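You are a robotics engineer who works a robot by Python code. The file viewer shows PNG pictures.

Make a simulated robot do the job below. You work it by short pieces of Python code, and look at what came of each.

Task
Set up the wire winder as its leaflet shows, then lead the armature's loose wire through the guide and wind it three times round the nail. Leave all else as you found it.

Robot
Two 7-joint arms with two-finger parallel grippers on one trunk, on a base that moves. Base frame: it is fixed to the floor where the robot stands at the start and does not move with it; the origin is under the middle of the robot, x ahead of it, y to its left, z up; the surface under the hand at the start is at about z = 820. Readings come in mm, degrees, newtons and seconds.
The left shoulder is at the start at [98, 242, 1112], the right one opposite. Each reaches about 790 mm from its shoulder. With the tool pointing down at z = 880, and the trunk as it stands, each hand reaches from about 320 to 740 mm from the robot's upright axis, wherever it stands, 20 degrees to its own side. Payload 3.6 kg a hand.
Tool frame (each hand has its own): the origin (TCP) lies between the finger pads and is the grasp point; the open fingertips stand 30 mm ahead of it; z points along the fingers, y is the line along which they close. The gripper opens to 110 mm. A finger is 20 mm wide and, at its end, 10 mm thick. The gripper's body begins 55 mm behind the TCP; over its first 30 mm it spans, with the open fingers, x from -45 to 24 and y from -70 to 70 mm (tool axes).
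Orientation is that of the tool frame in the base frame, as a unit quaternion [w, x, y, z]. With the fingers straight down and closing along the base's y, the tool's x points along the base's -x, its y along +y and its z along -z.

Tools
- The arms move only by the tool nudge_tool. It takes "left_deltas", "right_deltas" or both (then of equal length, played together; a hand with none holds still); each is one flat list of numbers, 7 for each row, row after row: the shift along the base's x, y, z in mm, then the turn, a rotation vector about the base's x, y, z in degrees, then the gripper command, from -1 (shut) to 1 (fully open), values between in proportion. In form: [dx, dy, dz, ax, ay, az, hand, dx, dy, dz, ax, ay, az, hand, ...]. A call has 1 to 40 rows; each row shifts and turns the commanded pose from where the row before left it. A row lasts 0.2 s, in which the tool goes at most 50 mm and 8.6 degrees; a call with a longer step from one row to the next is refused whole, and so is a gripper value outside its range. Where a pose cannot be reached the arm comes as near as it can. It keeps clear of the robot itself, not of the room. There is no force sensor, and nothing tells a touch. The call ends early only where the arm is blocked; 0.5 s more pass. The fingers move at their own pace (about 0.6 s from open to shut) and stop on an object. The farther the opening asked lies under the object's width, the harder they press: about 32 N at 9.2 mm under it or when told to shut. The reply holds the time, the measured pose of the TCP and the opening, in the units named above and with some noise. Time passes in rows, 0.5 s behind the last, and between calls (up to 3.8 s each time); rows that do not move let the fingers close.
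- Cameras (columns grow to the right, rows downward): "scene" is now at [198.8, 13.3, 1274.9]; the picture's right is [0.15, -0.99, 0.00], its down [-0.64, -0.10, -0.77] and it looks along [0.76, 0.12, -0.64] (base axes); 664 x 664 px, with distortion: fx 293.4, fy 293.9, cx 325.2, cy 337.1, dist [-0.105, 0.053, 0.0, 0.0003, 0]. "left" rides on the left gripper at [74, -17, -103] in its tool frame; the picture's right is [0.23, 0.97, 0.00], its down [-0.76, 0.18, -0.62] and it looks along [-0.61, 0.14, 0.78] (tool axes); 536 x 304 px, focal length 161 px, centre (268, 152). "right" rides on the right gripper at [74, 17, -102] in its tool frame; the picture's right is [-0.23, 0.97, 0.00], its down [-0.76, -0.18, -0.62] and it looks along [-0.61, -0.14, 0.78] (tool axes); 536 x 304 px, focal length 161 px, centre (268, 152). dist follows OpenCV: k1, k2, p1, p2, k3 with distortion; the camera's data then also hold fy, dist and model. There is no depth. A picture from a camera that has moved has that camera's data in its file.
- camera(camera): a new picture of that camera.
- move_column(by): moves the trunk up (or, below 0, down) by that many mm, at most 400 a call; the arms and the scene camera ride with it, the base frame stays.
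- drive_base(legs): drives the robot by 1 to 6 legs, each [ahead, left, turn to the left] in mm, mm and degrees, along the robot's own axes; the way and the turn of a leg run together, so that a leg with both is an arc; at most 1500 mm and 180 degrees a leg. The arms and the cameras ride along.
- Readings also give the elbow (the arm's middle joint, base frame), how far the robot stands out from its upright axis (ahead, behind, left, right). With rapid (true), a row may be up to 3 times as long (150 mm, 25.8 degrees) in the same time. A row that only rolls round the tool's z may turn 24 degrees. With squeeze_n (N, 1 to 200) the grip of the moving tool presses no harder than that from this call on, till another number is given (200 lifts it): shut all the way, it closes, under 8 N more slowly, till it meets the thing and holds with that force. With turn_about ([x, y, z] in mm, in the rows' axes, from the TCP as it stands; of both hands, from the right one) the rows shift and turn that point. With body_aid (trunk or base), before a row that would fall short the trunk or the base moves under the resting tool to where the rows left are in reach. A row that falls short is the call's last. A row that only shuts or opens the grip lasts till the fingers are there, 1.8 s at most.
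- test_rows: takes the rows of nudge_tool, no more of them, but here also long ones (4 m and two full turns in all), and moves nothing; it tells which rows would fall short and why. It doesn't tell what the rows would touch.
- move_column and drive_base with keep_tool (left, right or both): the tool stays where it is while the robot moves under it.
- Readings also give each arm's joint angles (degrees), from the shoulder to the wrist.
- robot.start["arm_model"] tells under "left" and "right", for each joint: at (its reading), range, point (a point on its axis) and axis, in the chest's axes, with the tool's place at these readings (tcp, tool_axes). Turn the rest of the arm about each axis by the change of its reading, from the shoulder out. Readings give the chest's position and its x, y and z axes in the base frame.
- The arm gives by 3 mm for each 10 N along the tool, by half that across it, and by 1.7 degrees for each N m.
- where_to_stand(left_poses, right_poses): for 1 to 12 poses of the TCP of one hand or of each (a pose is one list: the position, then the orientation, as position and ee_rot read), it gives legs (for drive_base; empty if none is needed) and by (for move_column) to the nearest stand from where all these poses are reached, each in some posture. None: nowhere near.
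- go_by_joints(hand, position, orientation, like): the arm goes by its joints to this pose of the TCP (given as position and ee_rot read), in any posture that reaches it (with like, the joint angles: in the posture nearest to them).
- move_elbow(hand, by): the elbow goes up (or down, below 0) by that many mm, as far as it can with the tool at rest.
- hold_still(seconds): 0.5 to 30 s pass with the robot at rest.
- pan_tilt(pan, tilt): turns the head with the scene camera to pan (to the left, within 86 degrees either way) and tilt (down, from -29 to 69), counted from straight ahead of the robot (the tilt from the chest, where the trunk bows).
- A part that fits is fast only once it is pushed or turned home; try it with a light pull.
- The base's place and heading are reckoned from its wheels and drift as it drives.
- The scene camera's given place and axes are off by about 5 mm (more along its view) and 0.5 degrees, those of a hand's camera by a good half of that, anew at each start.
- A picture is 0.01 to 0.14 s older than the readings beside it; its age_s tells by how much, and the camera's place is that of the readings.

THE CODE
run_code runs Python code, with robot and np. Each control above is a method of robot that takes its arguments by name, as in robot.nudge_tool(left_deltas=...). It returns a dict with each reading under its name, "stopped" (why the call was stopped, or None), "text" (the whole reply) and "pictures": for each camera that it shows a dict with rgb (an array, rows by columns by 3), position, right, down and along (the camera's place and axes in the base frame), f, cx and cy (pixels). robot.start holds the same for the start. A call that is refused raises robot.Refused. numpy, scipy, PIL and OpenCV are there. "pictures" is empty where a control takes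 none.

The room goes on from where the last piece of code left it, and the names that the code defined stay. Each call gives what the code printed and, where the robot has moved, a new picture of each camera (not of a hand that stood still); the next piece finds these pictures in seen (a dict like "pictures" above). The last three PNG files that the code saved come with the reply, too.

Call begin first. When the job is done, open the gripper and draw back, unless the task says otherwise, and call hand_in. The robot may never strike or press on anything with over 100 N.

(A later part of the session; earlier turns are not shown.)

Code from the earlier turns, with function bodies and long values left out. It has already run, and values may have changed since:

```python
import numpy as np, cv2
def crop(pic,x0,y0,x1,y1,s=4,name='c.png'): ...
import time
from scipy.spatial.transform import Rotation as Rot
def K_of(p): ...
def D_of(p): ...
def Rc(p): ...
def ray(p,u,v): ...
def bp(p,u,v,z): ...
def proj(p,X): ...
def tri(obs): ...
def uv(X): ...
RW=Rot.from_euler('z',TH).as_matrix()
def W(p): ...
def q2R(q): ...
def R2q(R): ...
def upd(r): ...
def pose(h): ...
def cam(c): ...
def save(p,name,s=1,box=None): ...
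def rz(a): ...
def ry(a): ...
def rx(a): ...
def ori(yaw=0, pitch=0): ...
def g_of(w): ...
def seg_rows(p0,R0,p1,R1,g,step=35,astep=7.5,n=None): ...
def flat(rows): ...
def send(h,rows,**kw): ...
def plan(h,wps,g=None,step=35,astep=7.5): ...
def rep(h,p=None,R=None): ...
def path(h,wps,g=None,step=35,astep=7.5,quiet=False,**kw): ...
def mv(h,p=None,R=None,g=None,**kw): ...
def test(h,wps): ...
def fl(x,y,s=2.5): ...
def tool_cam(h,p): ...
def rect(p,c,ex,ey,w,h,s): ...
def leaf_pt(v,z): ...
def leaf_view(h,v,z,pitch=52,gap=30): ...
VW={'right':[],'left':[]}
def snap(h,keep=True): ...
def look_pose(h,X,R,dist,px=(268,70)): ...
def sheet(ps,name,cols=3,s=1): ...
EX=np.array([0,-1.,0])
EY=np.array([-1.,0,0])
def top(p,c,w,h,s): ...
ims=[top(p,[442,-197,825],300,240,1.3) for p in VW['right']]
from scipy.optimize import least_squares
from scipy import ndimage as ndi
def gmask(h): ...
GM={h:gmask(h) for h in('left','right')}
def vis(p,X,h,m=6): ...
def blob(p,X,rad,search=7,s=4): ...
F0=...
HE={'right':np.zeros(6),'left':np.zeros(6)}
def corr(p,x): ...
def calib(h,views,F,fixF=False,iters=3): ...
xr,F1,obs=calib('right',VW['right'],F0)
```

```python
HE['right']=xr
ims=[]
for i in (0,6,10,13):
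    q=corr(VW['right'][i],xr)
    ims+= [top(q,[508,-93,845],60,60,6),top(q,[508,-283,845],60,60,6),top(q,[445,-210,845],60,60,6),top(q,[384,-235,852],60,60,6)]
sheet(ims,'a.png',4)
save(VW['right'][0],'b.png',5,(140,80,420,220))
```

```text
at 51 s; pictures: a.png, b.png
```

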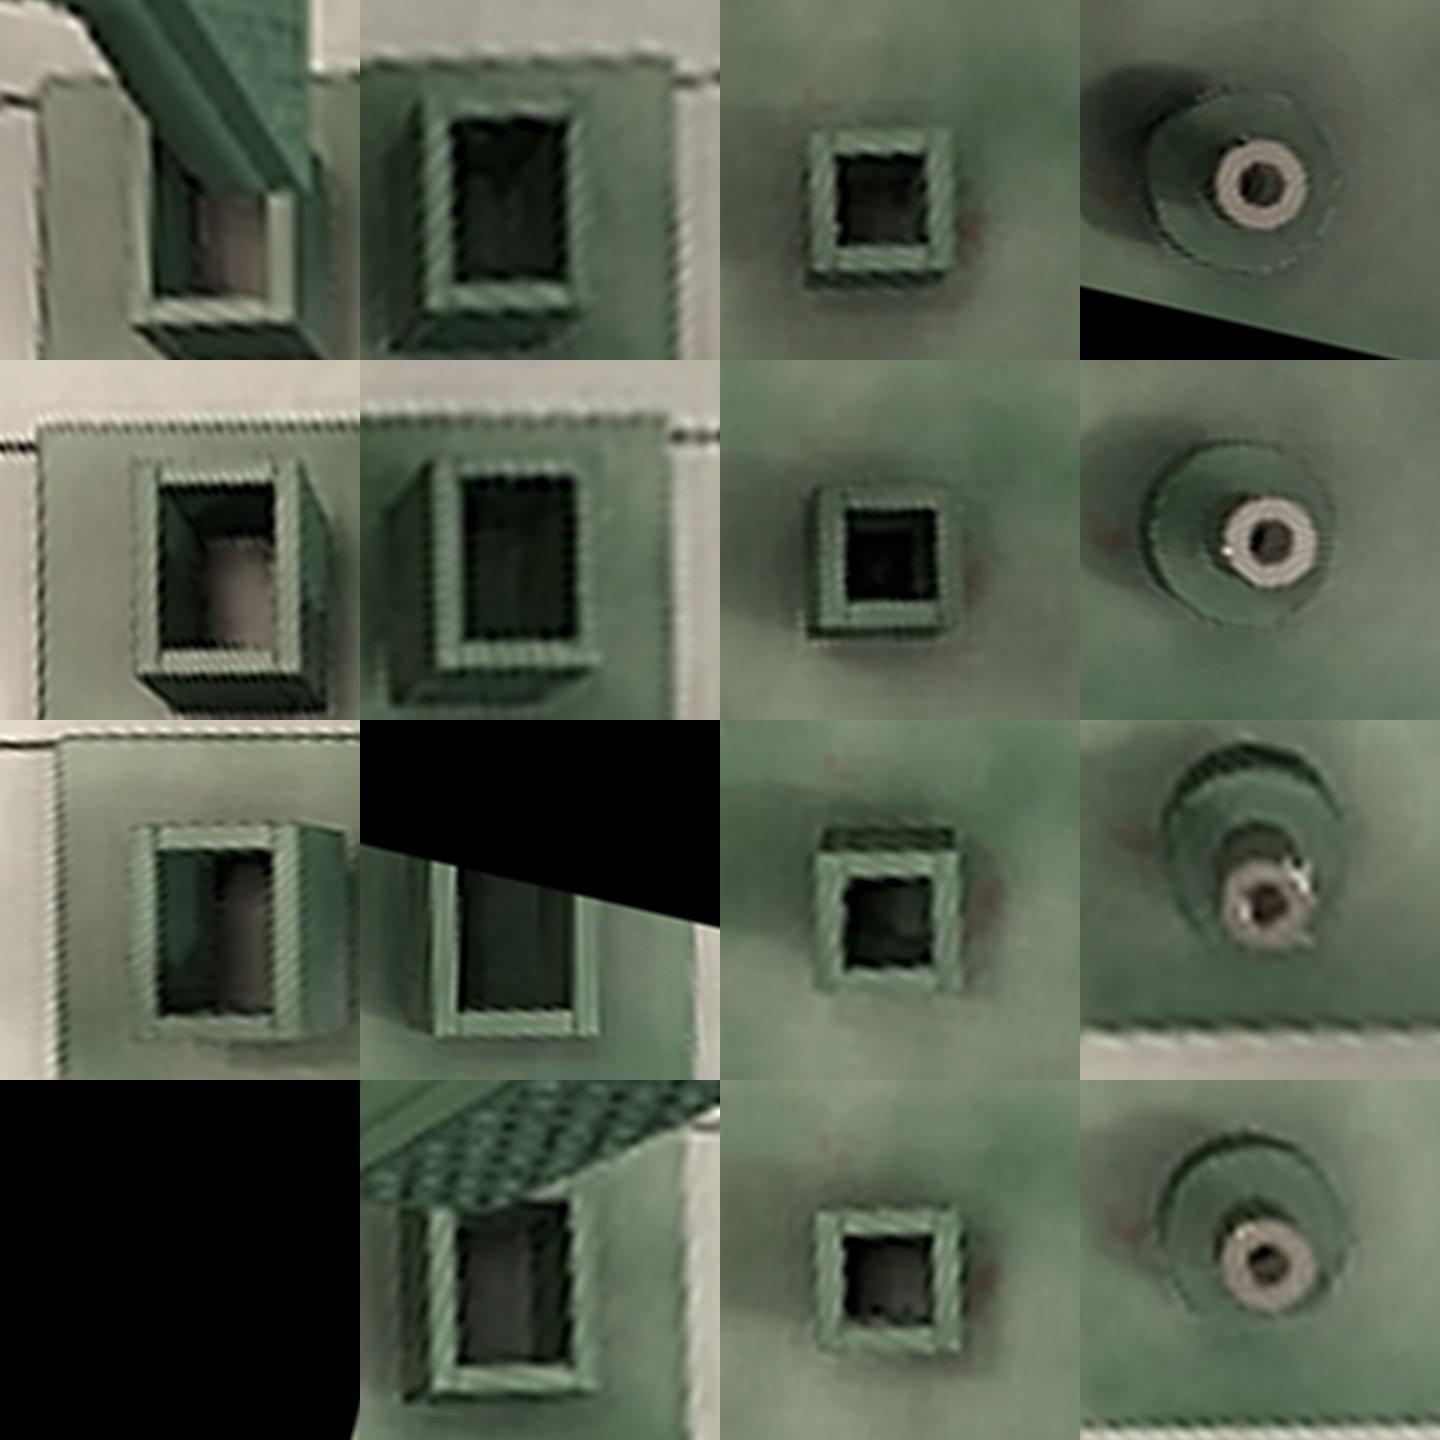

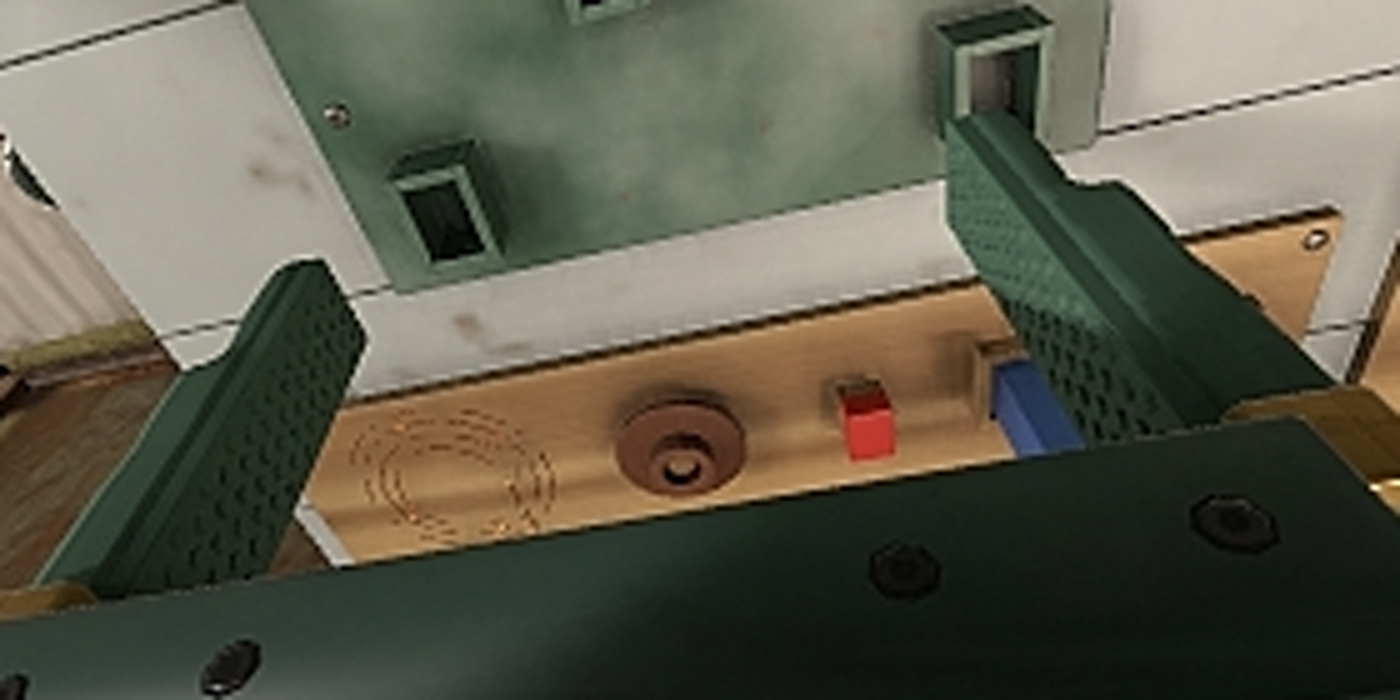

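```python
def nominal(h):
    c=np.mean([p['tool'][1].T@(p['position']-p['tool'][0]) for p in VW[h]],0)
    R=Rot.from_matrix(np.array([p['tool'][1].T@Rc(p) for p in VW[h]])).mean().as_matrix()
    return c,R
NOM={'right':nominal('right')}
print(NOM)
d=np.array([p['tool'][1].T@(p['position']-p['tool'][0]) for p in VW['right']]);print(d.std(0))
def fused(h,p):
    c,cR=NOM[h]; t,R=p['tool']
    R2=Rc(p)@cR.T
    Rm=Rot.from_matrix(np.array([R,R2])).mean().as_matrix()
    t2=p['position']-R2@c
    return (t+t2)/2,Rm
def mount(h,x=None):
    x=HE[h] if x is None else x
    c,cR=NOM[h]; return c+cR@x[:3], cR@Rot.from_rotvec(x[3:6],degrees=True).as_matrix()
def camof(h,p,x=None,d=None):
    t,R=p.setdefault('fz',fused(h,p)) if 'fz' not in p else p['fz']
    if d is not None: t=t+d[:3]; R=Rot.from_rotvec(d[3:6],degrees=True).as_matrix()@R
    c,cR=mount(h,x); Q=R@cR
    return dict(position=t+R@c,right=Q[:,0],down=Q[:,1],along=Q[:,2],f=p['f'],cx=p['cx'],cy=p['cy'],rgb=p['rgb'],Q=Q,t=t,R=R,h=h,w=p.get('w',110))
def pj(q,X):
    if 'Q' not in q: return np.atleast_2d(proj(q,X))
    Y=(np.atleast_2d(X)-q['position'])@q['Q']
    return np.stack([q['cx']+q['f']*Y[:,0]/Y[:,2],q['cy']+q['f']*Y[:,1]/Y[:,2]],1)
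def seg(a,b,n,trim=0.12):
    a=np.array(a,float);b=np.array(b,float);s=np.linspace(trim,1-trim,n)[:,None]
    d=(b-a)/np.linalg.norm(b-a); return a+(b-a)*s,np.tile(d,(n,1))
def circ(c,r,n,e1=(1,0,0),e2=(0,1,0),a0=0,a1=360):
    a=np.radians(np.linspace(a0,a1,n,endpoint=(a1-a0<360)))[:,None];e1=np.array(e1,float);e2=np.array(e2,float)
    return np.array(c,float)+r*(np.cos(a)*e1+np.sin(a)*e2),-np.sin(a)*e1+np.cos(a)*e2
def rectm(c,a,b,yaw,n):
    R=rz(yaw);P=[np.array(c,float)+R@[sa*a,sb*b,0] for sa,sb in((1,1),(-1,1),(-1,-1),(1,-1))]
    return [seg(P[i],P[(i+1)%4],n) for i in range(4)]
def cat(L): return np.vstack([l[0] for l in L]),np.vstack([l[1] for l in L])
def edges(q,X,T,rng,mask=None,thr=8,chan=None):
    u=pj(q,X);t=pj(q,X+T*0.5)-u;t/=np.linalg.norm(t,axis=1,keepdims=True)+1e-9;n=np.stack([-t[:,1],t[:,0]],1)
    im=q['rgb'].astype(np.float32) if chan is None else chan(q['rgb'].astype(np.float32))
    if im.ndim==2: im=im[...,None]
    s=np.arange(-rng-1,rng+1.01,0.25);H,Wd=im.shape[:2]
    prof=0
    for k in(-1,0,1):
        G=u[:,None,:]+s[None,:,None]*n[:,None,:]+k*t[:,None,:]
        prof=prof+np.stack([ndi.map_coordinates(im[...,c],[G[...,1],G[...,0]],order=1,mode='nearest') for c in range(im.shape[2])],-1)/3
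    g=np.linalg.norm(ndi.gaussian_filter1d(prof,2.5,axis=1,order=1),axis=2)*4
    w=g*np.exp(-0.5*(s/(rng*1.0))**2);w[:,:4]=0;w[:,-4:]=0
    j=w.argmax(1);i=np.arange(len(u))
    for _ in range(3):
        j=np.clip(j,1,len(s)-2); j=j+(g[i,j+1]>g[i,j])-(g[i,j-1]>g[i,j])*(g[i,j+1]<=g[i,j])
    j=np.clip(j,1,len(s)-2)
    a,b,c=g[i,j-1],g[i,j],g[i,j+1];off=s[j]+0.25*np.clip(0.5*(a-c)/(a-2*b+c-1e-9),-1,1)
    ok=(b>thr)&(np.abs(off)<rng)&(u[:,0]>3)&(u[:,0]<Wd-4)&(u[:,1]>3)&(u[:,1]<H-4)&((X-q['position'])@q['along']>20)
    if mask is not None: ok&=mask[np.clip(u[:,1].astype(int),0,H-1),np.clip(u[:,0].astype(int),0,Wd-1)]==0
    return u+off[:,None]*n,n,ok
def plate_model(m):
    yaw=m['yaw'];L=rectm([m['pu'],m['pv'],m['pz']],m['pa'],m['pb'],yaw,14)
    for k in 'LR': L+=rectm([m[k+'u'],m[k+'v'],m['sz']],m['sa'],m['sb'],yaw,6)
    L+=rectm([m['Gu'],m['Gv'],m['gz']],m['ga'],m['ga'],yaw,5)
    L+=[circ([m['Nu'],m['Nv'],m['nz']],m['nr'],16),circ([m['Nu'],m['Nv'],m['nz']],m['ni'],8)]
    return cat(L)
PM=dict(yaw=0.,pu=441.5,pv=-189.5,pz=826.,pa=96.,pb=126.,Lu=504.,Lv=-99.,Ru=505.,Rv=-279.,sz=845.,sa=14.,sb=9.7,Gu=441.5,Gv=-208.,gz=845.,ga=7.5,Nu=383.5,Nv=-235.5,nz=852.,nr=7.5,ni=3.5)
def bundle(h,views,model,M,free,he=True,rngs=(3,2,1.5,1.5),sp=0.45,sr=0.07,extra=None):
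    M=dict(M);x=HE[h].copy();Dv=np.zeros((len(views),6));nf=len(free)
    for rng in rngs:
        X,T=model(M);E=[edges(camof(h,p,x,Dv[i]),X,T,rng,GM[h]) for i,p in enumerate(views)]
        def res(z):
            m=dict(M);m.update(zip(free,z[:nf]));X,_=model(m);xx=z[nf:nf+6] if he else x;D=z[nf+6:].reshape(-1,6)
            r=[(((pj(camof(h,p,xx,D[i]),X)-E[i][0])*E[i][1]).sum(1))[E[i][2]]/0.5 for i,p in enumerate(views)]
            r=np.concatenate(r); r=np.sign(r)*np.sqrt(2*(np.sqrt(1+r*r)-1))
            return np.concatenate([r,(D/[sp,sp,sp,sr,sr,sr]).ravel(),z[nf:nf+6]/[5,5,5,.5,.5,.5]]+([extra(m,xx)] if extra else []))
        s=least_squares(res,np.concatenate([[M[k] for k in free],x,Dv.ravel()]),max_nfev=8)
        M.update(zip(free,s.x[:nf]));Dv=s.x[nf+6:].reshape(-1,6)
        if he: x=s.x[nf:nf+6]
        print(rng,sum(e[2].sum() for e in E),'rms',np.sqrt(np.mean(s.fun**2))*.5,x)
    sd=np.sqrt(np.diag(np.linalg.inv(s.jac.T@s.jac)))
    print({k:(round(float(M[k]),2),round(float(sd[i]),2)) for i,k in enumerate(free)},'he sd',sd[nf:nf+6])
    return M,x,Dv
t0=time.time()
PM1,x1,Dv=bundle('right',VW['right'],plate_model,PM,list(PM))
print(Dv,time.time()-t0,mount('right',x1))
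```

```text
{'right': (array([  73.31,   17.44, -102.06]), array([[-0.23, -0.76, -0.61],
       [ 0.97, -0.18, -0.14],
       [-0.  , -0.62,  0.78]]))}
[1.02 0.85 0.64]
3 1554 rms 0.3360911483997108 [1.86 0.85 1.76 0.05 0.19 0.05]
2 1566 rms 0.25844527242337606 [1.7  0.56 2.01 0.01 0.19 0.11]
1.5 1563 rms 0.17968432165170709 [1.57 0.84 1.78 0.06 0.22 0.12]
1.5 1568 rms 0.1789659310294542 [1.57 0.86 1.76 0.06 0.22 0.12]
{'yaw': (0.42, 0.23), 'pu': (441.3, 0.16), 'pv': (-189.18, 0.18), 'pz': (826.27, 0.88), 'pa': (95.44, 1.16), 'pb': (125.53, 1.53), 'Lu': (500.9, 0.79), 'Lv': (-101.5, 1.17), 'Ru': (502.22, 0.76), 'Rv': (-276.45, 1.02), 'sz': (847.55, 0.84), 'sa': (13.56, 0.17), 'sb': (9.49, 0.12), 'Gu': (441.39, 0.17), 'Gv': (-207.55, 0.21), 'gz': (847.6, 0.84), 'ga': (7.43, 0.1), 'Nu': (384.36, 0.78), 'Nv': (-235.0, 0.55), 'nz': (853.33, 0.86), 'nr': (7.14, 0.1), 'ni': (3.42, 0.08)} he sd [0.28 1.37 2.74 0.06 0.13 0.19]
[[-0.06 -0.63 -0.33 -0.01  0.02 -0.01]
 [-0.79 -0.45  0.32 -0.02  0.03 -0.19]
 [-0.12 -0.54 -0.1  -0.02  0.01  0.01]
 [ 0.22 -0.33 -0.32  0.   -0.01 -0.01]
 [ 0.45 -0.17 -0.01  0.05 -0.04  0.02]
 [ 0.25  0.81 -0.32  0.   -0.   -0.05]
 [ 0.07  0.29 -0.11 -0.01 -0.01  0.  ]
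 [ 0.78  0.39  0.4   0.   -0.06  0.02]
 [ 0.31 -0.11 -0.4   0.07  0.07  0.19]
 [-0.18 -0.63  0.   -0.03  0.   -0.04]
 [-0.58  0.29  0.61  0.    0.03  0.08]
 [-0.48  0.22  0.25  0.01 -0.   -0.03]
 [-0.12  0.8  -0.13  0.04  0.01 -0.02]
 [ 0.25  0.05  0.14 -0.01 -0.01  0.02]] 11.235589742660522 (array([  71.23,   18.57, -101.23]), array([[-0.23, -0.76, -0.61],
       [ 0.97, -0.18, -0.14],
       [-0.  , -0.62,  0.78]]))
at 51 s; pictures: none, as the robot has not moved
```

```python
HE['right']=x1;PM=PM1
n0=len(VW['right'])
for t,yaw,pit in [([420,-120,900],-20,25),([420,-290,900],10,30),([470,-200,1080],0,0),([560,-300,900],0,25),([560,-190,900],0,25),([540,-90,950],0,20),([600,-170,1010],0,0),([640,-290,960],0,-5),([620,-200,960],35,10)]:
    cur=pose('right')[0]
    R=ori(yaw,pit)
    mv('right',t,R)
    p=snap('right')
sheet([p['rgb'][::-1,::-1] for p in VW['right'][n0:]],'a.png',3)
```

```text
right at [ 421.5 -120.6  899.1] w=110.2 err [ 1.5 -0.6 -0.9] rot [ 0.1 -0.   0.4] j [136.3, -14.6, -123.1, 106.6, -105.7, 71.0, -65.8]
right at [ 416.8 -291.   899. ] w=110.2 err [-3.2 -1.  -1. ] rot [ 0.4 -0.1 -0.1] j [143.1, 17.1, -141.8, 141.4, -145.8, 57.7, -69.4]
right at [ 474.2 -198.5 1080.9] w=110.2 err [4.2 1.5 0.9] rot [-0.2  0.4  0.3] j [146.5, 10.7, -116.8, 90.7, -73.5, 92.9, -144.1]
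right at [ 558.7 -301.   900.7] w=110.2 err [-1.3 -1.   0.7] rot [0.3 0.1 0.1] j [127.6, 25.0, -129.6, 107.9, -120.4, 61.3, -109.2]
right at [ 561.1 -189.   899.6] w=110.2 err [ 1.1  1.  -0.4] rot [-0.4 -0.3 -0.5] j [123.5, 6.6, -123.6, 95.3, -117.1, 67.2, -105.7]
right at [537.8 -89.3 949.3] w=110.2 err [-2.2  0.7 -0.7] rot [-0.2  0.1  0.3] j [125.3, -7.2, -115.5, 79.9, -103.7, 76.9, -117.5]
right at [ 601.1 -170.  1010. ] w=110.2 err [ 1.1 -0.   0. ] rot [ 0.1 -0.1 -0.2] j [124.2, -4.0, -116.6, 50.8, -86.7, 100.7, -163.5]
right at [ 628.4 -249.5  978.4] w=110.2 err [-11.6  40.5  18.4] rot [ 0.3 -2.  -0.2] j [120.3, 4.2, -119.4, 50.2, -87.1, 100.6, -172.7]
right at [ 626.6 -248.1  977.6] w=110.2 err [  6.6 -48.1  17.6] rot [ -3.7  11.6 -32.9] j [120.6, 4.6, -119.1, 51.9, -87.5, 99.1, -172.7]
at 65 s; pictures: scene, right, a.png
```

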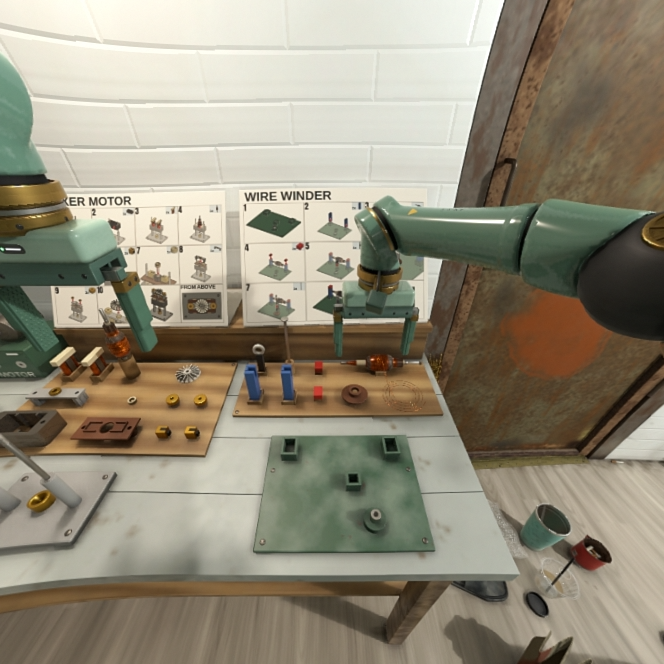

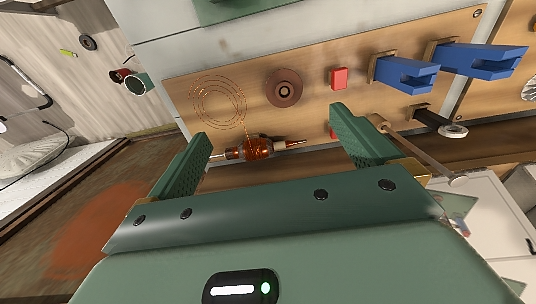

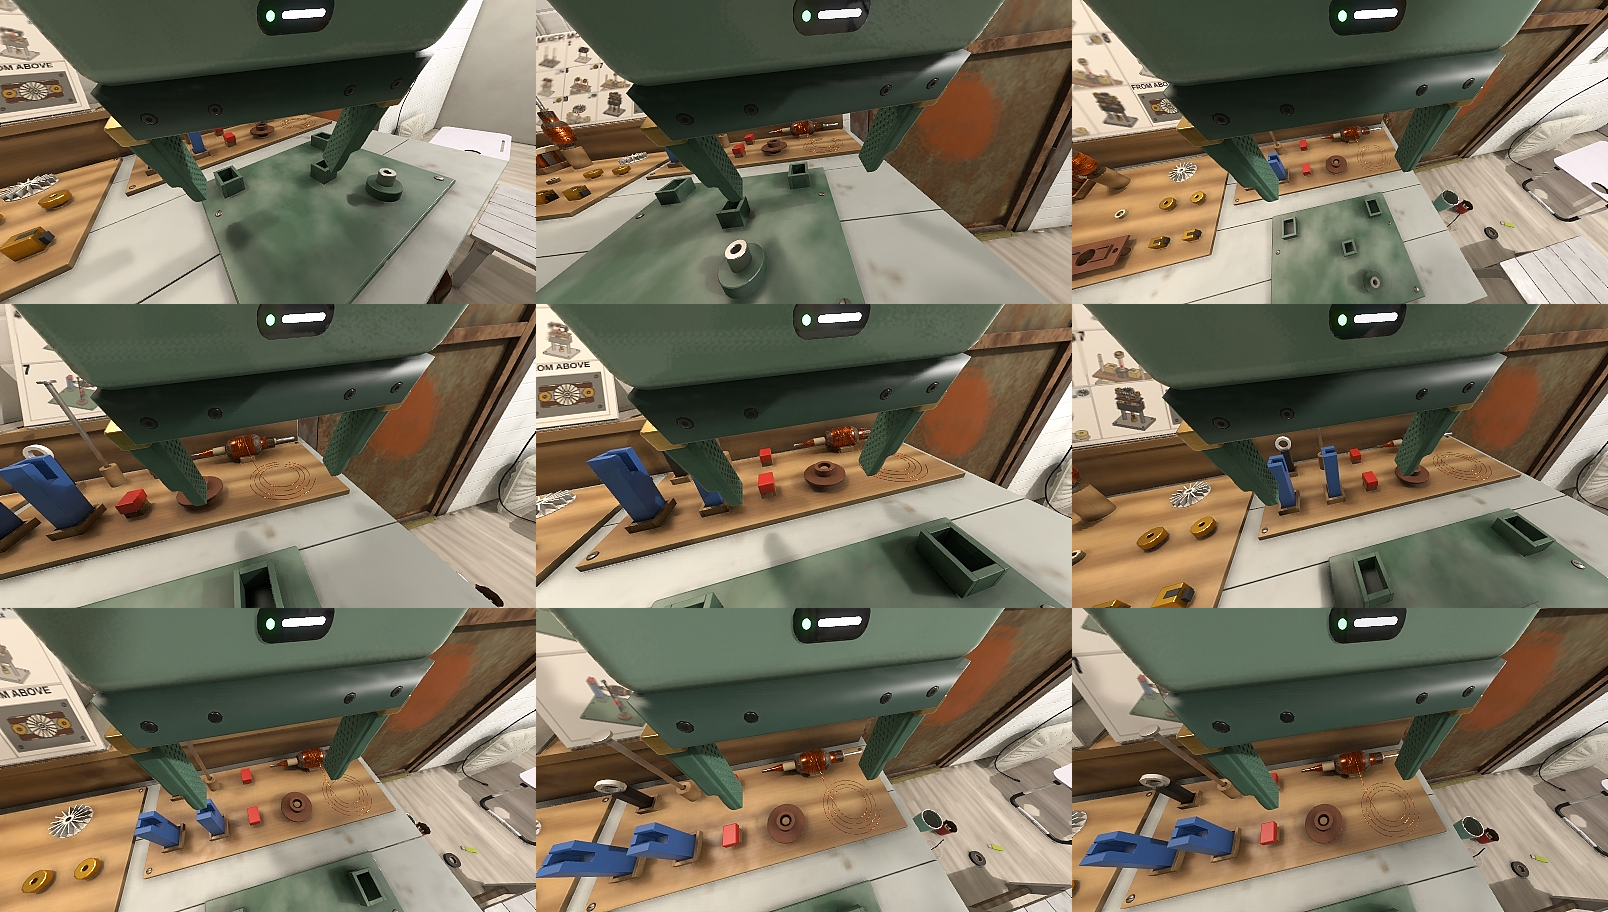

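```python
NOM['right']=nominal('right')
for p in VW['right']: p.pop('fz',None)
t0=time.time()
PM1,x1,Dv=bundle('right',VW['right'][:21],plate_model,PM,list(PM),rngs=(4,2.5,1.5,1.5))
print(Dv[14:],time.time()-t0,mount('right',x1))
def overlay(q,X,box=None,s=3,col=(255,255,0),flip=False,r=1):
    im=q['rgb'];x0,y0,x1_,y1=box if box is not None else (0,0,im.shape[1],im.shape[0])
    c=cv2.resize(im[y0:y1,x0:x1_],None,fx=s,fy=s,interpolation=cv2.INTER_CUBIC).copy()
    if X is not None:
        X=np.atleast_2d(X); X=X[(X-q['position'])@q['along']>10]
        for u,v in pj(q,X):
            if abs(u)<2000 and abs(v)<2000: cv2.circle(c,(int(round(((u-x0+.5)*s-.5)*8)),int(round(((v-y0+.5)*s-.5)*8))),8*r,col,-1,cv2.LINE_AA,3)
    return c[::-1,::-1].copy() if flip else c
X,_=plate_model(PM1)
sheet([overlay(camof('right',VW['right'][i],x1,Dv[i]),X,(0,0,536,200),2.8) for i in (14,15)],'a.png',1)
```

```text
4 2080 rms 0.42949217211327106 [ 1.58 -0.13  4.05  0.11  0.24  0.14]
2.5 2074 rms 0.333492212330165 [ 1.63 -0.37  4.23  0.09  0.22  0.14]
1.5 2067 rms 0.1984023985517168 [ 1.7  -0.35  4.3   0.11  0.21  0.14]
1.5 2079 rms 0.19618248270407032 [ 1.7  -0.35  4.3   0.11  0.21  0.14]
{'yaw': (0.39, 0.08), 'pu': (441.38, 0.15), 'pv': (-189.19, 0.14), 'pz': (824.91, 0.49), 'pa': (94.92, 0.15), 'pb': (124.85, 0.2), 'Lu': (500.66, 0.2), 'Lv': (-102.08, 0.2), 'Ru': (501.86, 0.19), 'Rv': (-275.92, 0.19), 'sz': (846.26, 0.49), 'sa': (13.43, 0.04), 'sb': (9.42, 0.04), 'Gu': (441.48, 0.15), 'Gv': (-207.44, 0.14), 'gz': (846.23, 0.52), 'ga': (7.38, 0.04), 'Nu': (384.81, 0.19), 'Nv': (-234.67, 0.17), 'nz': (851.99, 0.5), 'nr': (7.08, 0.04), 'ni': (3.4, 0.06)} he sd [0.2  0.42 0.44 0.05 0.06 0.06]
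[[-0.45 -0.66 -1.2   0.04  0.05 -0.02]
 [ 1.    1.18  0.03 -0.02 -0.02  0.03]
 [-0.58 -0.07  0.7  -0.02  0.05 -0.01]
 [-0.25 -0.75 -0.28 -0.01  0.    0.  ]
 [-0.01  0.25  0.25  0.02 -0.02 -0.02]
 [ 0.18 -0.52  0.71 -0.06 -0.01  0.  ]
 [-0.11  0.39 -0.29  0.04  0.   -0.03]] 13.744078636169434 (array([ 70.68,  18.35, -98.66]), array([[-0.23, -0.76, -0.61],
       [ 0.97, -0.18, -0.14],
       [-0.  , -0.62,  0.78]]))
at 65 s; pictures: a.png
```

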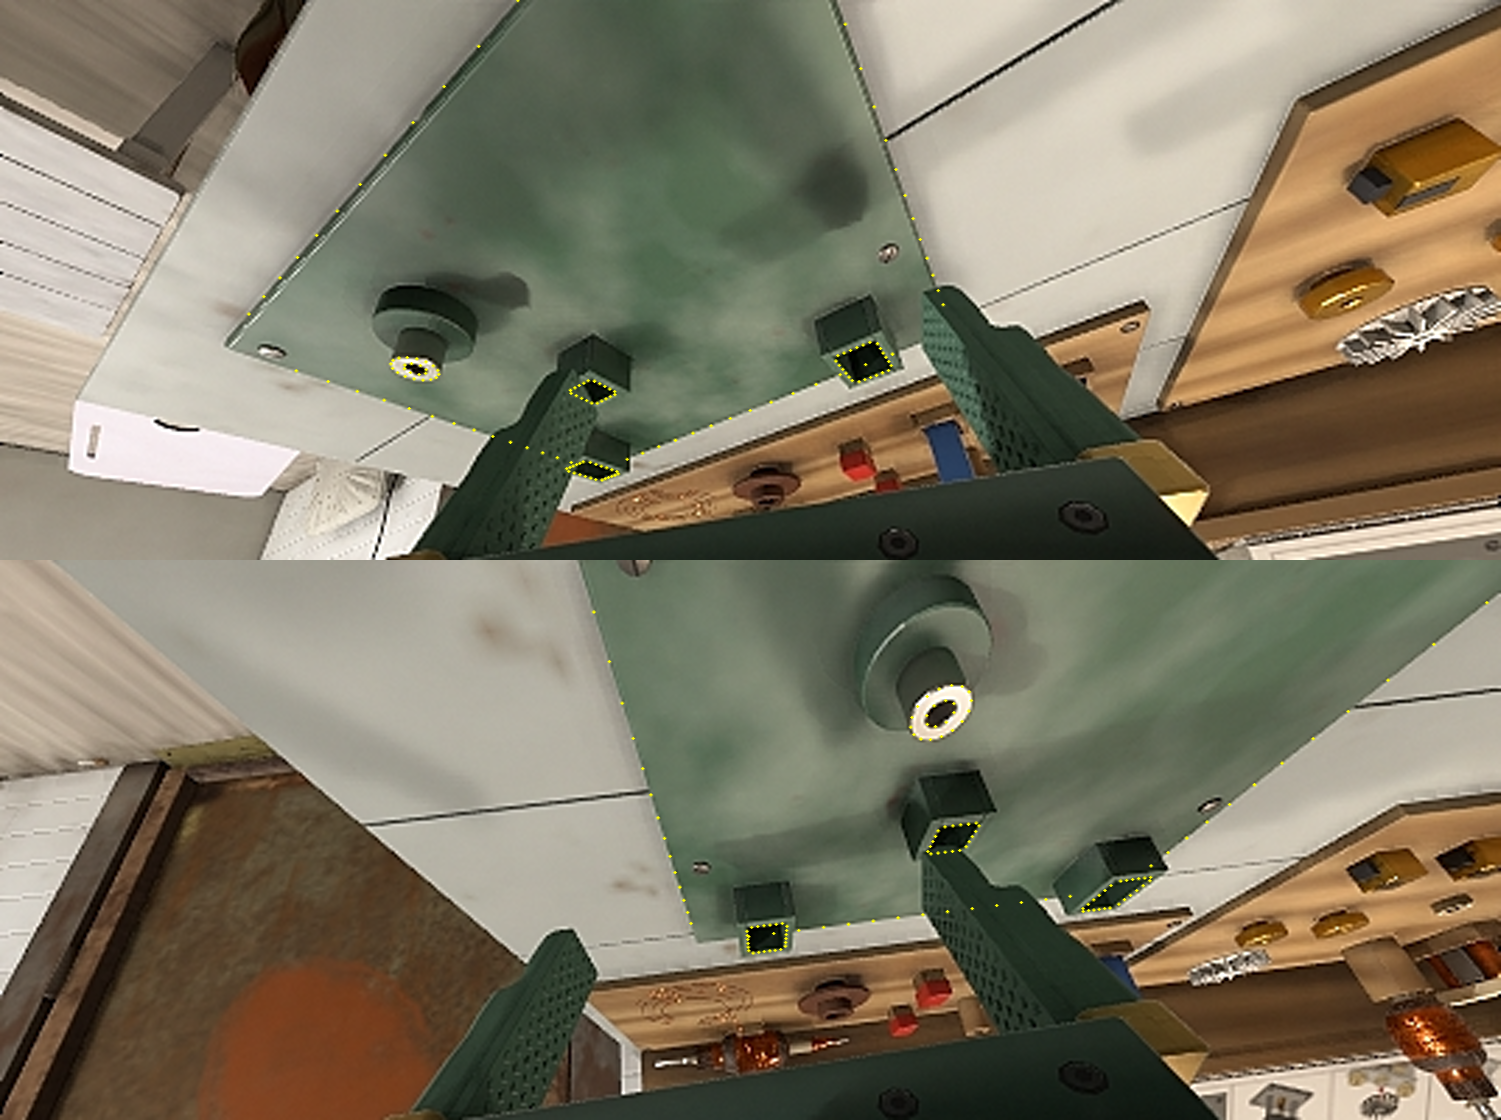

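```python
HE['right']=x1;PM=PM1
def finger_pts(q,w=None):
    w=q['w'] if w is None else w
    L=[]
    for sy in(-1,1):
        y=sy*w/2
        L+=[seg([10,y,30],[-10,y,30],6,0),seg([10,y,30],[10,y,-40],15,0),seg([-10,y,30],[-10,y,-40],15,0),seg([10,y,30],[10,y+sy*10,30],4,0)]
    return q['t']+cat(L)[0]@q['R'].T
q=camof('right',VW['right'][15])
save(overlay(q,finger_pts(q),(140,80,440,220),5),'a.png')
save(VW['right'][18]['rgb'][::-1,::-1].copy(),'b.png',4,(30,110,440,280))
save(VW['right'][22]['rgb'][::-1,::-1].copy(),'c.png',4,(0,110,400,290))
```

```text
at 65 s; pictures: a.png, b.png, c.png
```

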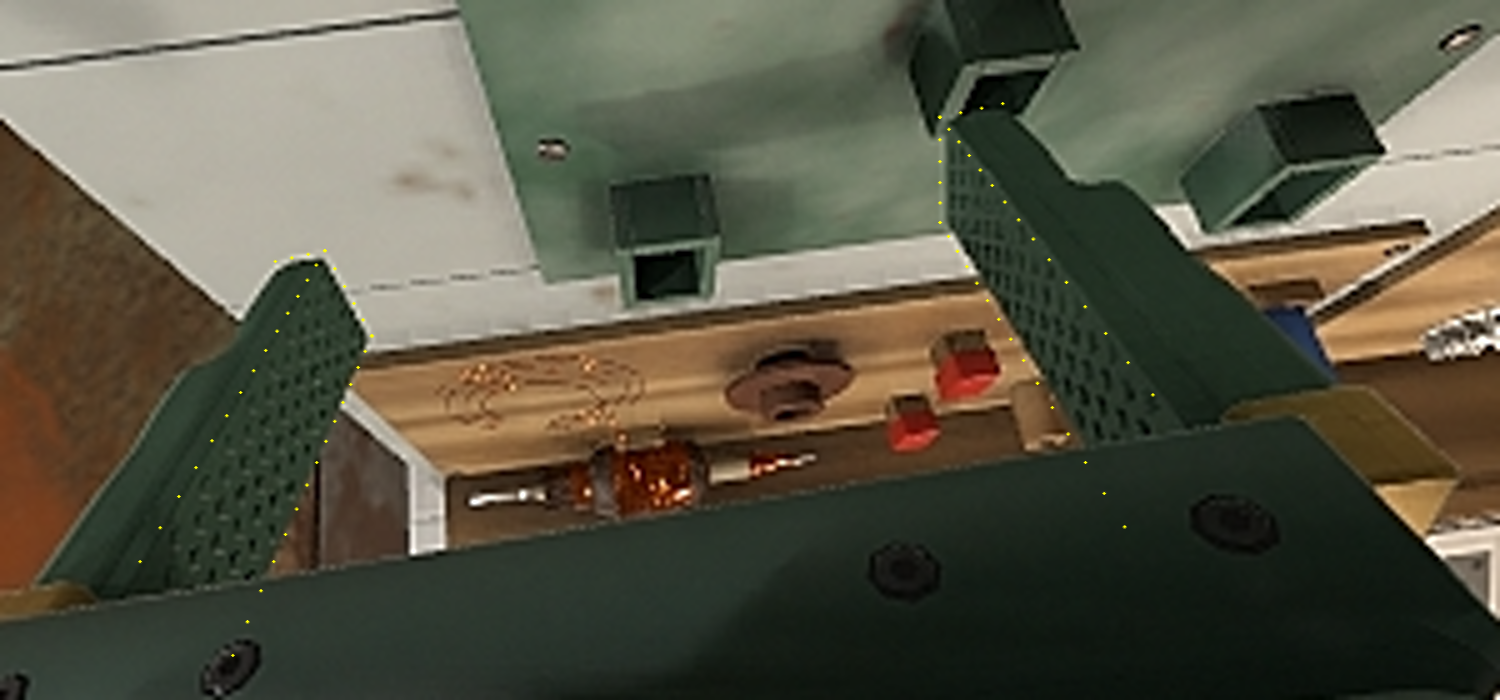

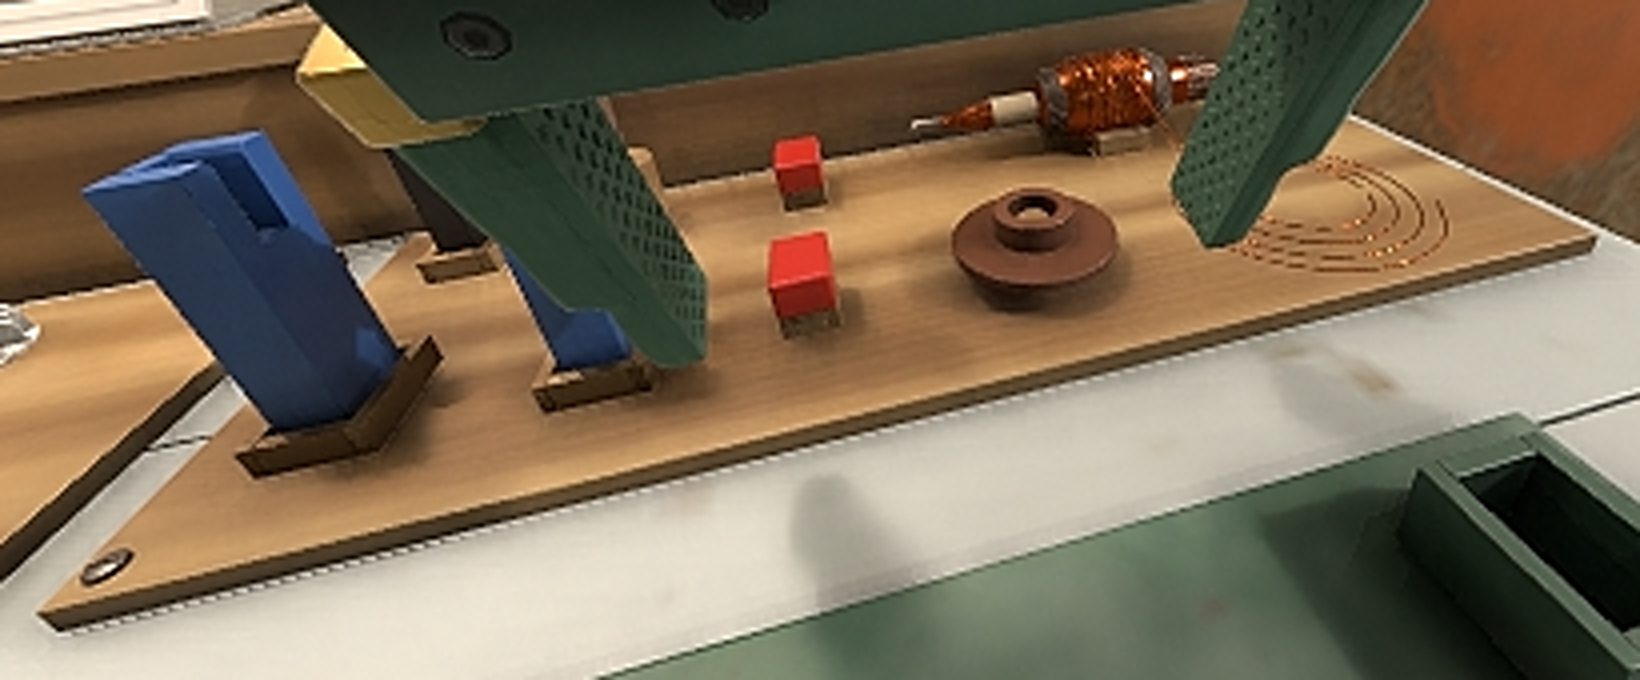

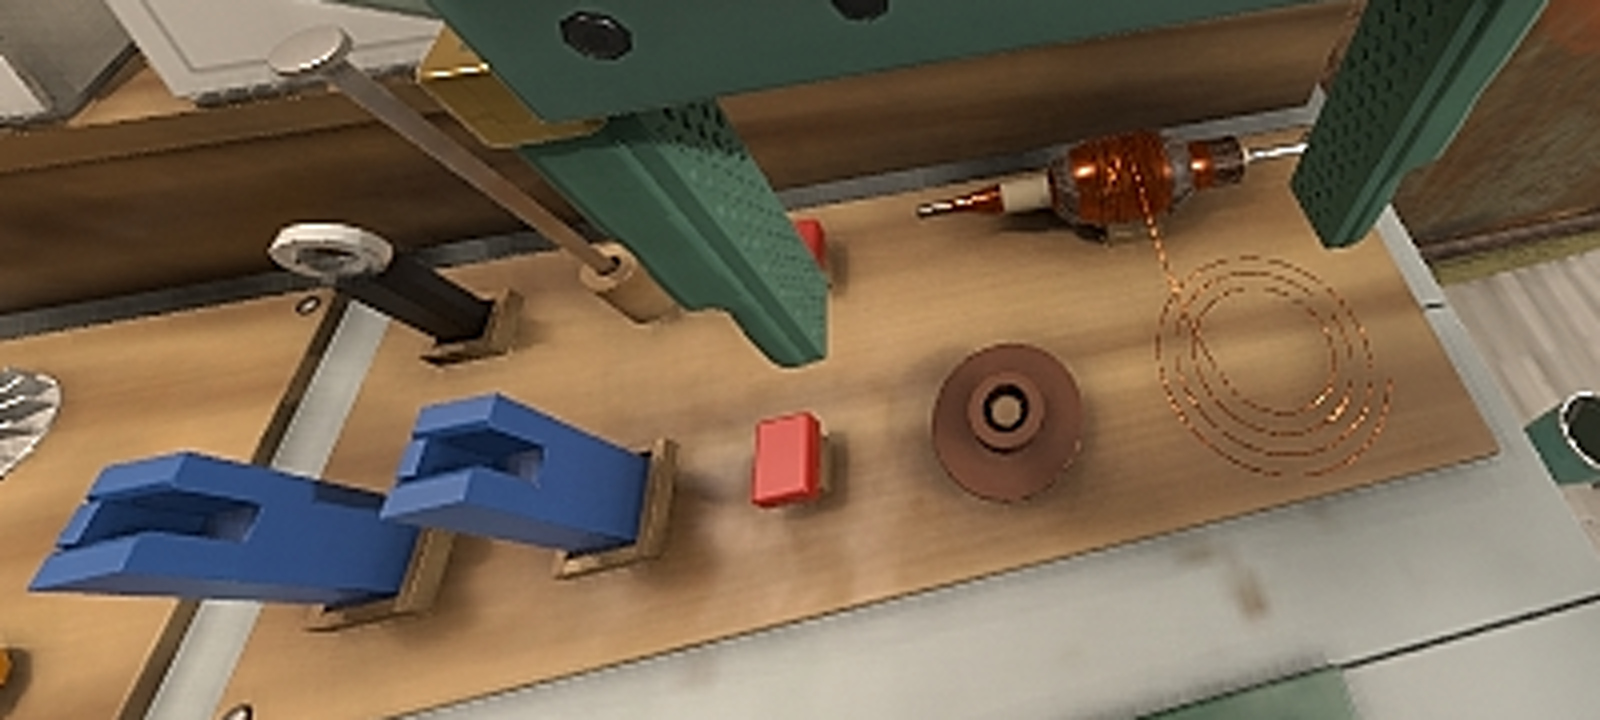

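```python
def fc(x,y,x0,y0,s): # pixel in flipped crop -> raw pixel
    return (535-((x+.5)/s-.5+x0),303-((y+.5)/s-.5+y0))
def uc(x,y,x0,y0,s): return ((x+.5)/s-.5+x0,(y+.5)/s-.5+y0)
QR=lambda i: camof('right',VW['right'][i])
b=lambda x,y:(QR(18),*fc(x,y,30,110,4)); c=lambda x,y:(QR(22),*fc(x,y,0,110,4))
for n,o in dict(A_nl=[b(84,190),c(29,590)],A_nr=[b(200,167),c(104,566)],A_fr=[b(262,131),c(188,452)],cap_nl=[b(772,287),c(751,507)],cap_nr=[b(832,280),c(812,498)],cap_fr=[b(826,232),c(808,411)],cap_fl=[b(768,240),c(757,419)],disc=[b(1033,207),c(1005,408)],armL=[b(912,124),c(918,211)],tray_nr=[b(1595,234),c(1500,451)],wend=[b(1437,198),c(1391,380)],sleeveL=[b(990,111),c(1002,198)],sleeveR=[b(1036,104),c(1050,190)]).items():
    print(n,*tri(o))
save(VW['right'][17]['rgb'][::-1,::-1].copy(),'a.png',4,(0,60,380,250))
save(VW['right'][19]['rgb'][::-1,::-1].copy(),'b.png',5,(160,110,440,250))
save(VW['right'][13],'c.png',6,(370,0,536,190))
```

```text
A_nl [612.01 -10.14 910.19] [array([0.1, 0. ]), array([-0.1,  0. ])]
A_nr [613.68 -28.65 911.99] [array([3.6, 0.9]), array([-4.5,  1.2])]
A_fr [637.46 -27.19 910.27] [array([-0.1, -0. ]), array([ 0.1, -0. ])]
cap_nl [ 611.61 -140.87  851.61] [array([0.5, 0.1]), array([-0.5,  0. ])]
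cap_nr [ 611.05 -158.27  849.88] [array([-0.2, -0. ]), array([0.2, 0. ])]
cap_fr [ 638.85 -156.83  849.88] [array([0.6, 0.1]), array([-0.6, -0. ])]
cap_fl [ 639.62 -139.1   850.24] [array([-0., -0.]), array([0., 0.])]
disc [ 626.09 -223.41  851.8 ] [array([0.3, 0. ]), array([-0.3, -0.1])]
armL [ 713.35 -198.26  850.82] [array([0.1, 0. ]), array([-0.1, -0. ])]
tray_nr [ 583.27 -397.4   827.58] [array([-0.4,  0. ]), array([0.3, 0.1])]
wend [ 614.32 -369.5   830.16] [array([-0.3,  0. ]), array([0.2, 0.1])]
sleeveL [ 713.1  -233.59  850.71] [array([0., 0.]), array([-0., -0.])]
sleeveR [ 713.27 -254.7   850.33] [array([0.2, 0. ]), array([-0.2, -0.1])]
at 65 s; pictures: a.png, b.png, c.png
```

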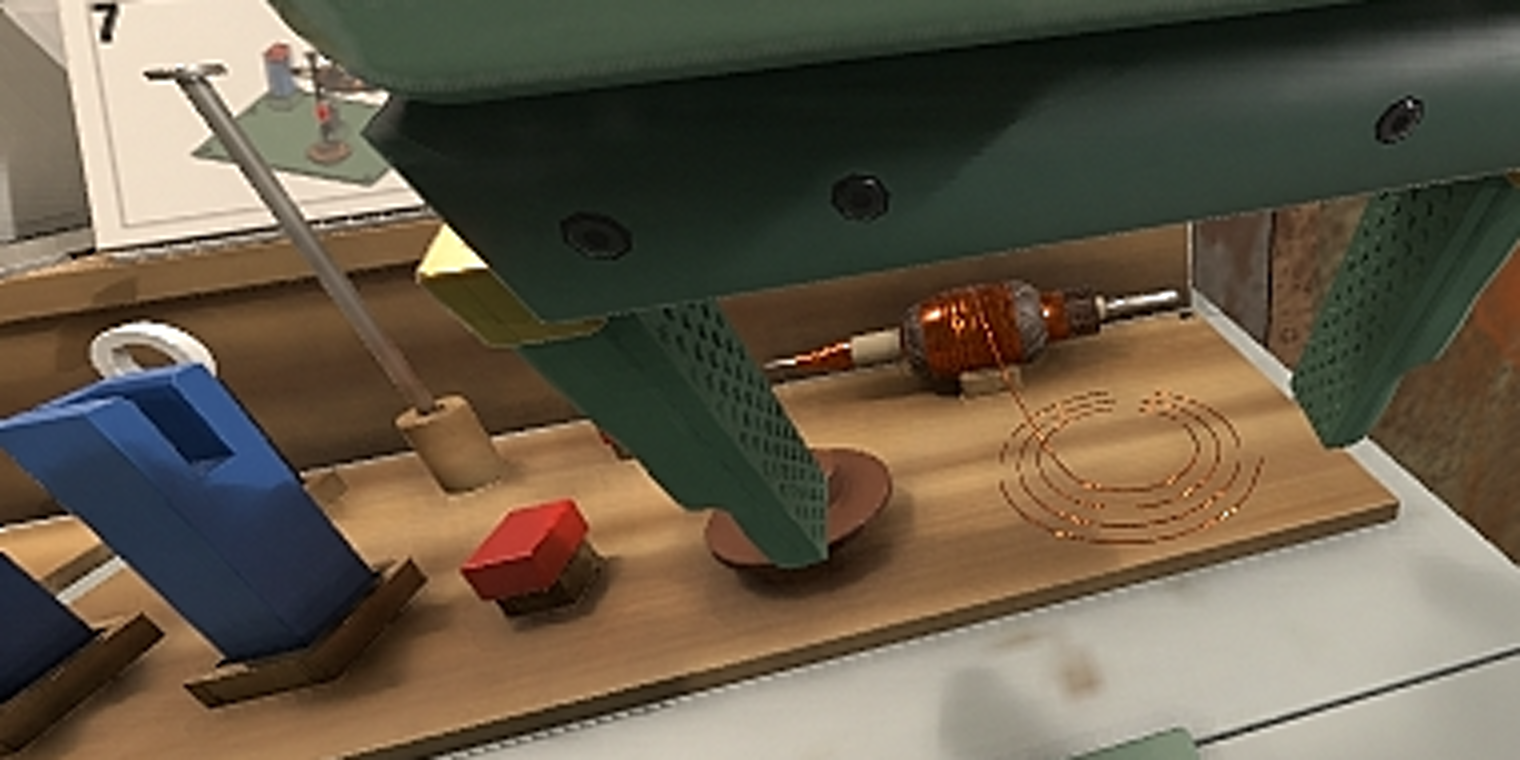

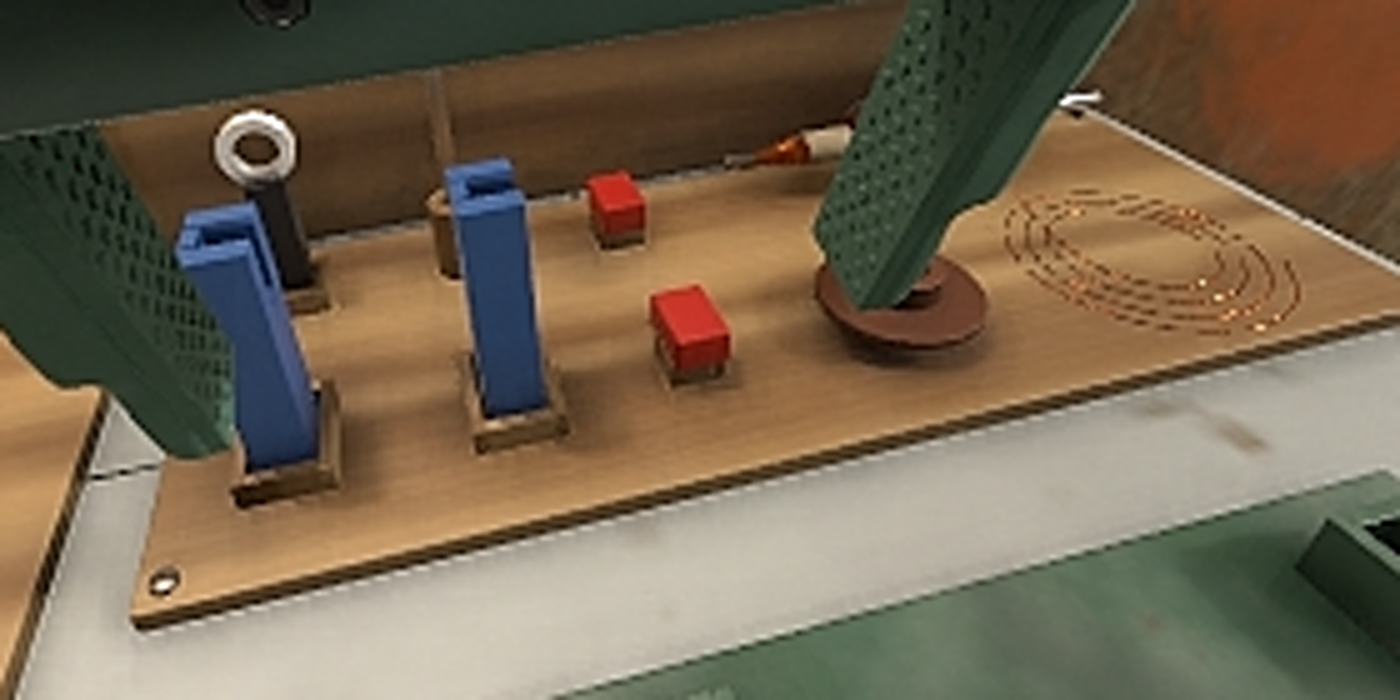

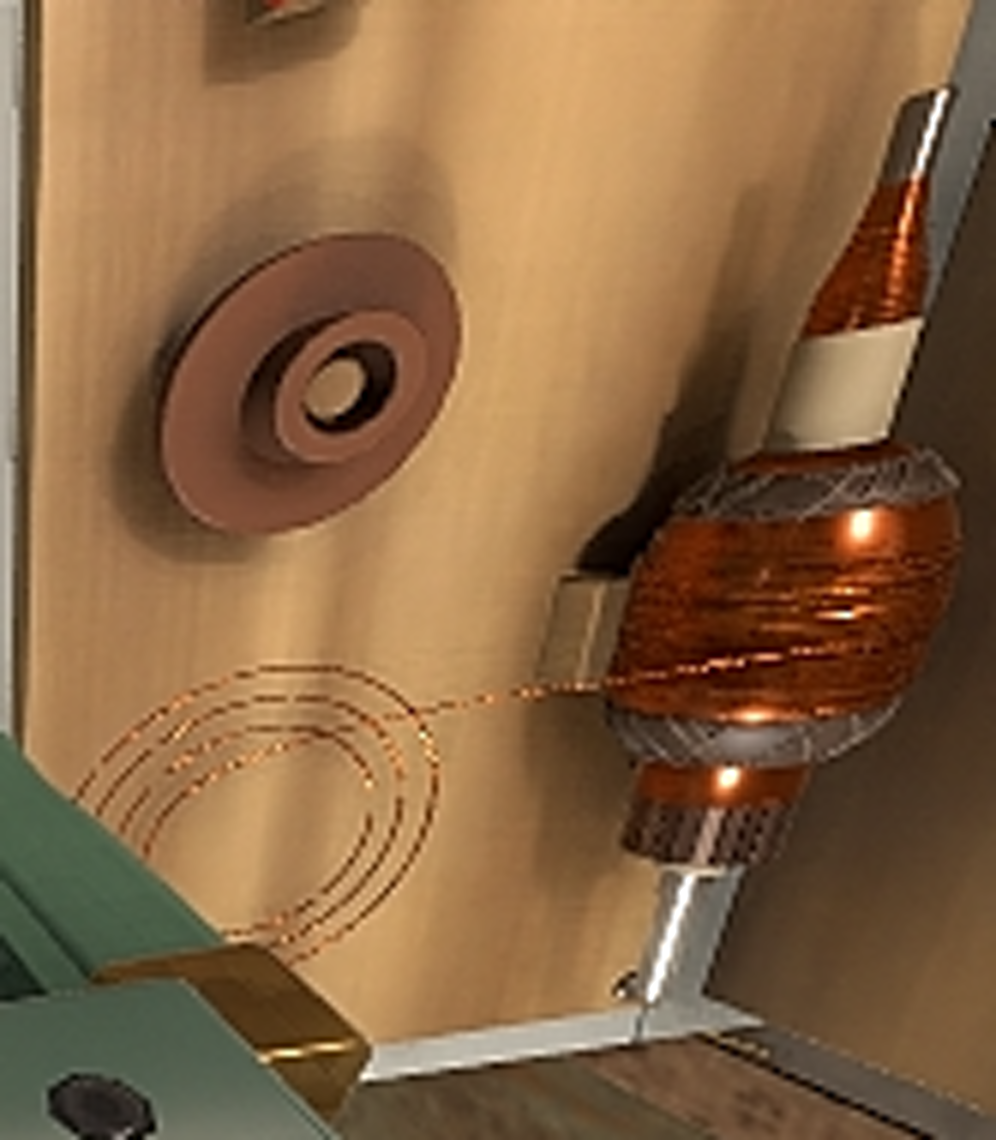

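```python
d=lambda x,y:(QR(17),*fc(x,y,0,60,4)); e=lambda x,y:(QR(19),*fc(x,y,160,110,5))
for n,o in dict(nailhead=[d(186,70),c(310,50)],nailfoot=[d(428,406),c(608,266)],ring=[e(256,147),c(330,254),d(152,362)],B_nl=[e(453,203),c(380,519),d(0,423)],B_fr=[e(511,157),c(498,394),d(197,364)],cap2=[e(613,190),b(798,153)],armR=[d(1182,298),e(1102,97)],anchor=[d(977,308),c(1135,165)]).items():
    print(n,*tri(o))
def bpose(t,R): return [float(x) for x in RW@np.array(t,float)]+R2q(RW@R)
def wts(L=None,Rr=None):
    kw={}
    if L: kw['left_poses']=[bpose(*x) for x in L]
    if Rr: kw['right_poses']=[bpose(*x) for x in Rr]
    r=robot.where_to_stand(**kw); print(r['text']); return r
wts(L=[([625,-18,915],ori(0)),([625,-84,915],ori(0)),([501,-102,915],ori(0)),([501,-276,915],ori(180))])
wts(Rr=[([713,-280,875],ori(-90)),([501,-189,920],ori(-90))])
wts(L=[([712,-83,985],ori(0)),([712,-18,900],ori(0)),([385,-235,1000],ori(0))],Rr=[([713,-280,875],ori(-90)),([501,-189,920],ori(-90))])
```

```text
nailhead [697.84 -83.1  977.22] [array([-1.4, -0.1]), array([ 1.4, -0.4])]
nailfoot [701.61 -85.17 864.77] [array([-0.8,  0.2]), array([ 0.6, -0.3])]
ring [702.67 -17.9  895.88] [array([0.1, 0.2]), array([ 0.7, -0.4]), array([-1. , -0.1])]
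B_nl [613.06 -79.47 911.54] [array([-0.9, -0.8]), array([1.1, 1.2]), array([ 1. , -0.2])]
B_fr [636.54 -97.3  910.89] [array([0.2, 0.3]), array([ 0.9, -1.1]), array([-2. ,  0.1])]
cap2 [ 711.71 -148.19  846.84] [array([-0. ,  0.2]), array([ 0.1, -0.2])]
armR [ 714.36 -378.82  848.12] [array([ 0. , -0.4]), array([-0.1,  0.3])]
anchor [ 709.38 -288.3   863.58] [array([-0.9,  0.5]), array([ 0.9, -0.5])]
legs: [[75.0, 0.0, 0.0]]
by: 0.0
legs: [[150.0, 75.0, 0.0]]
by: 0.0
legs: [[150.0, 75.0, 0.0], [0.0, 0.0, -15.0]]
by: 0.0
at 65 s; pictures: scene
```

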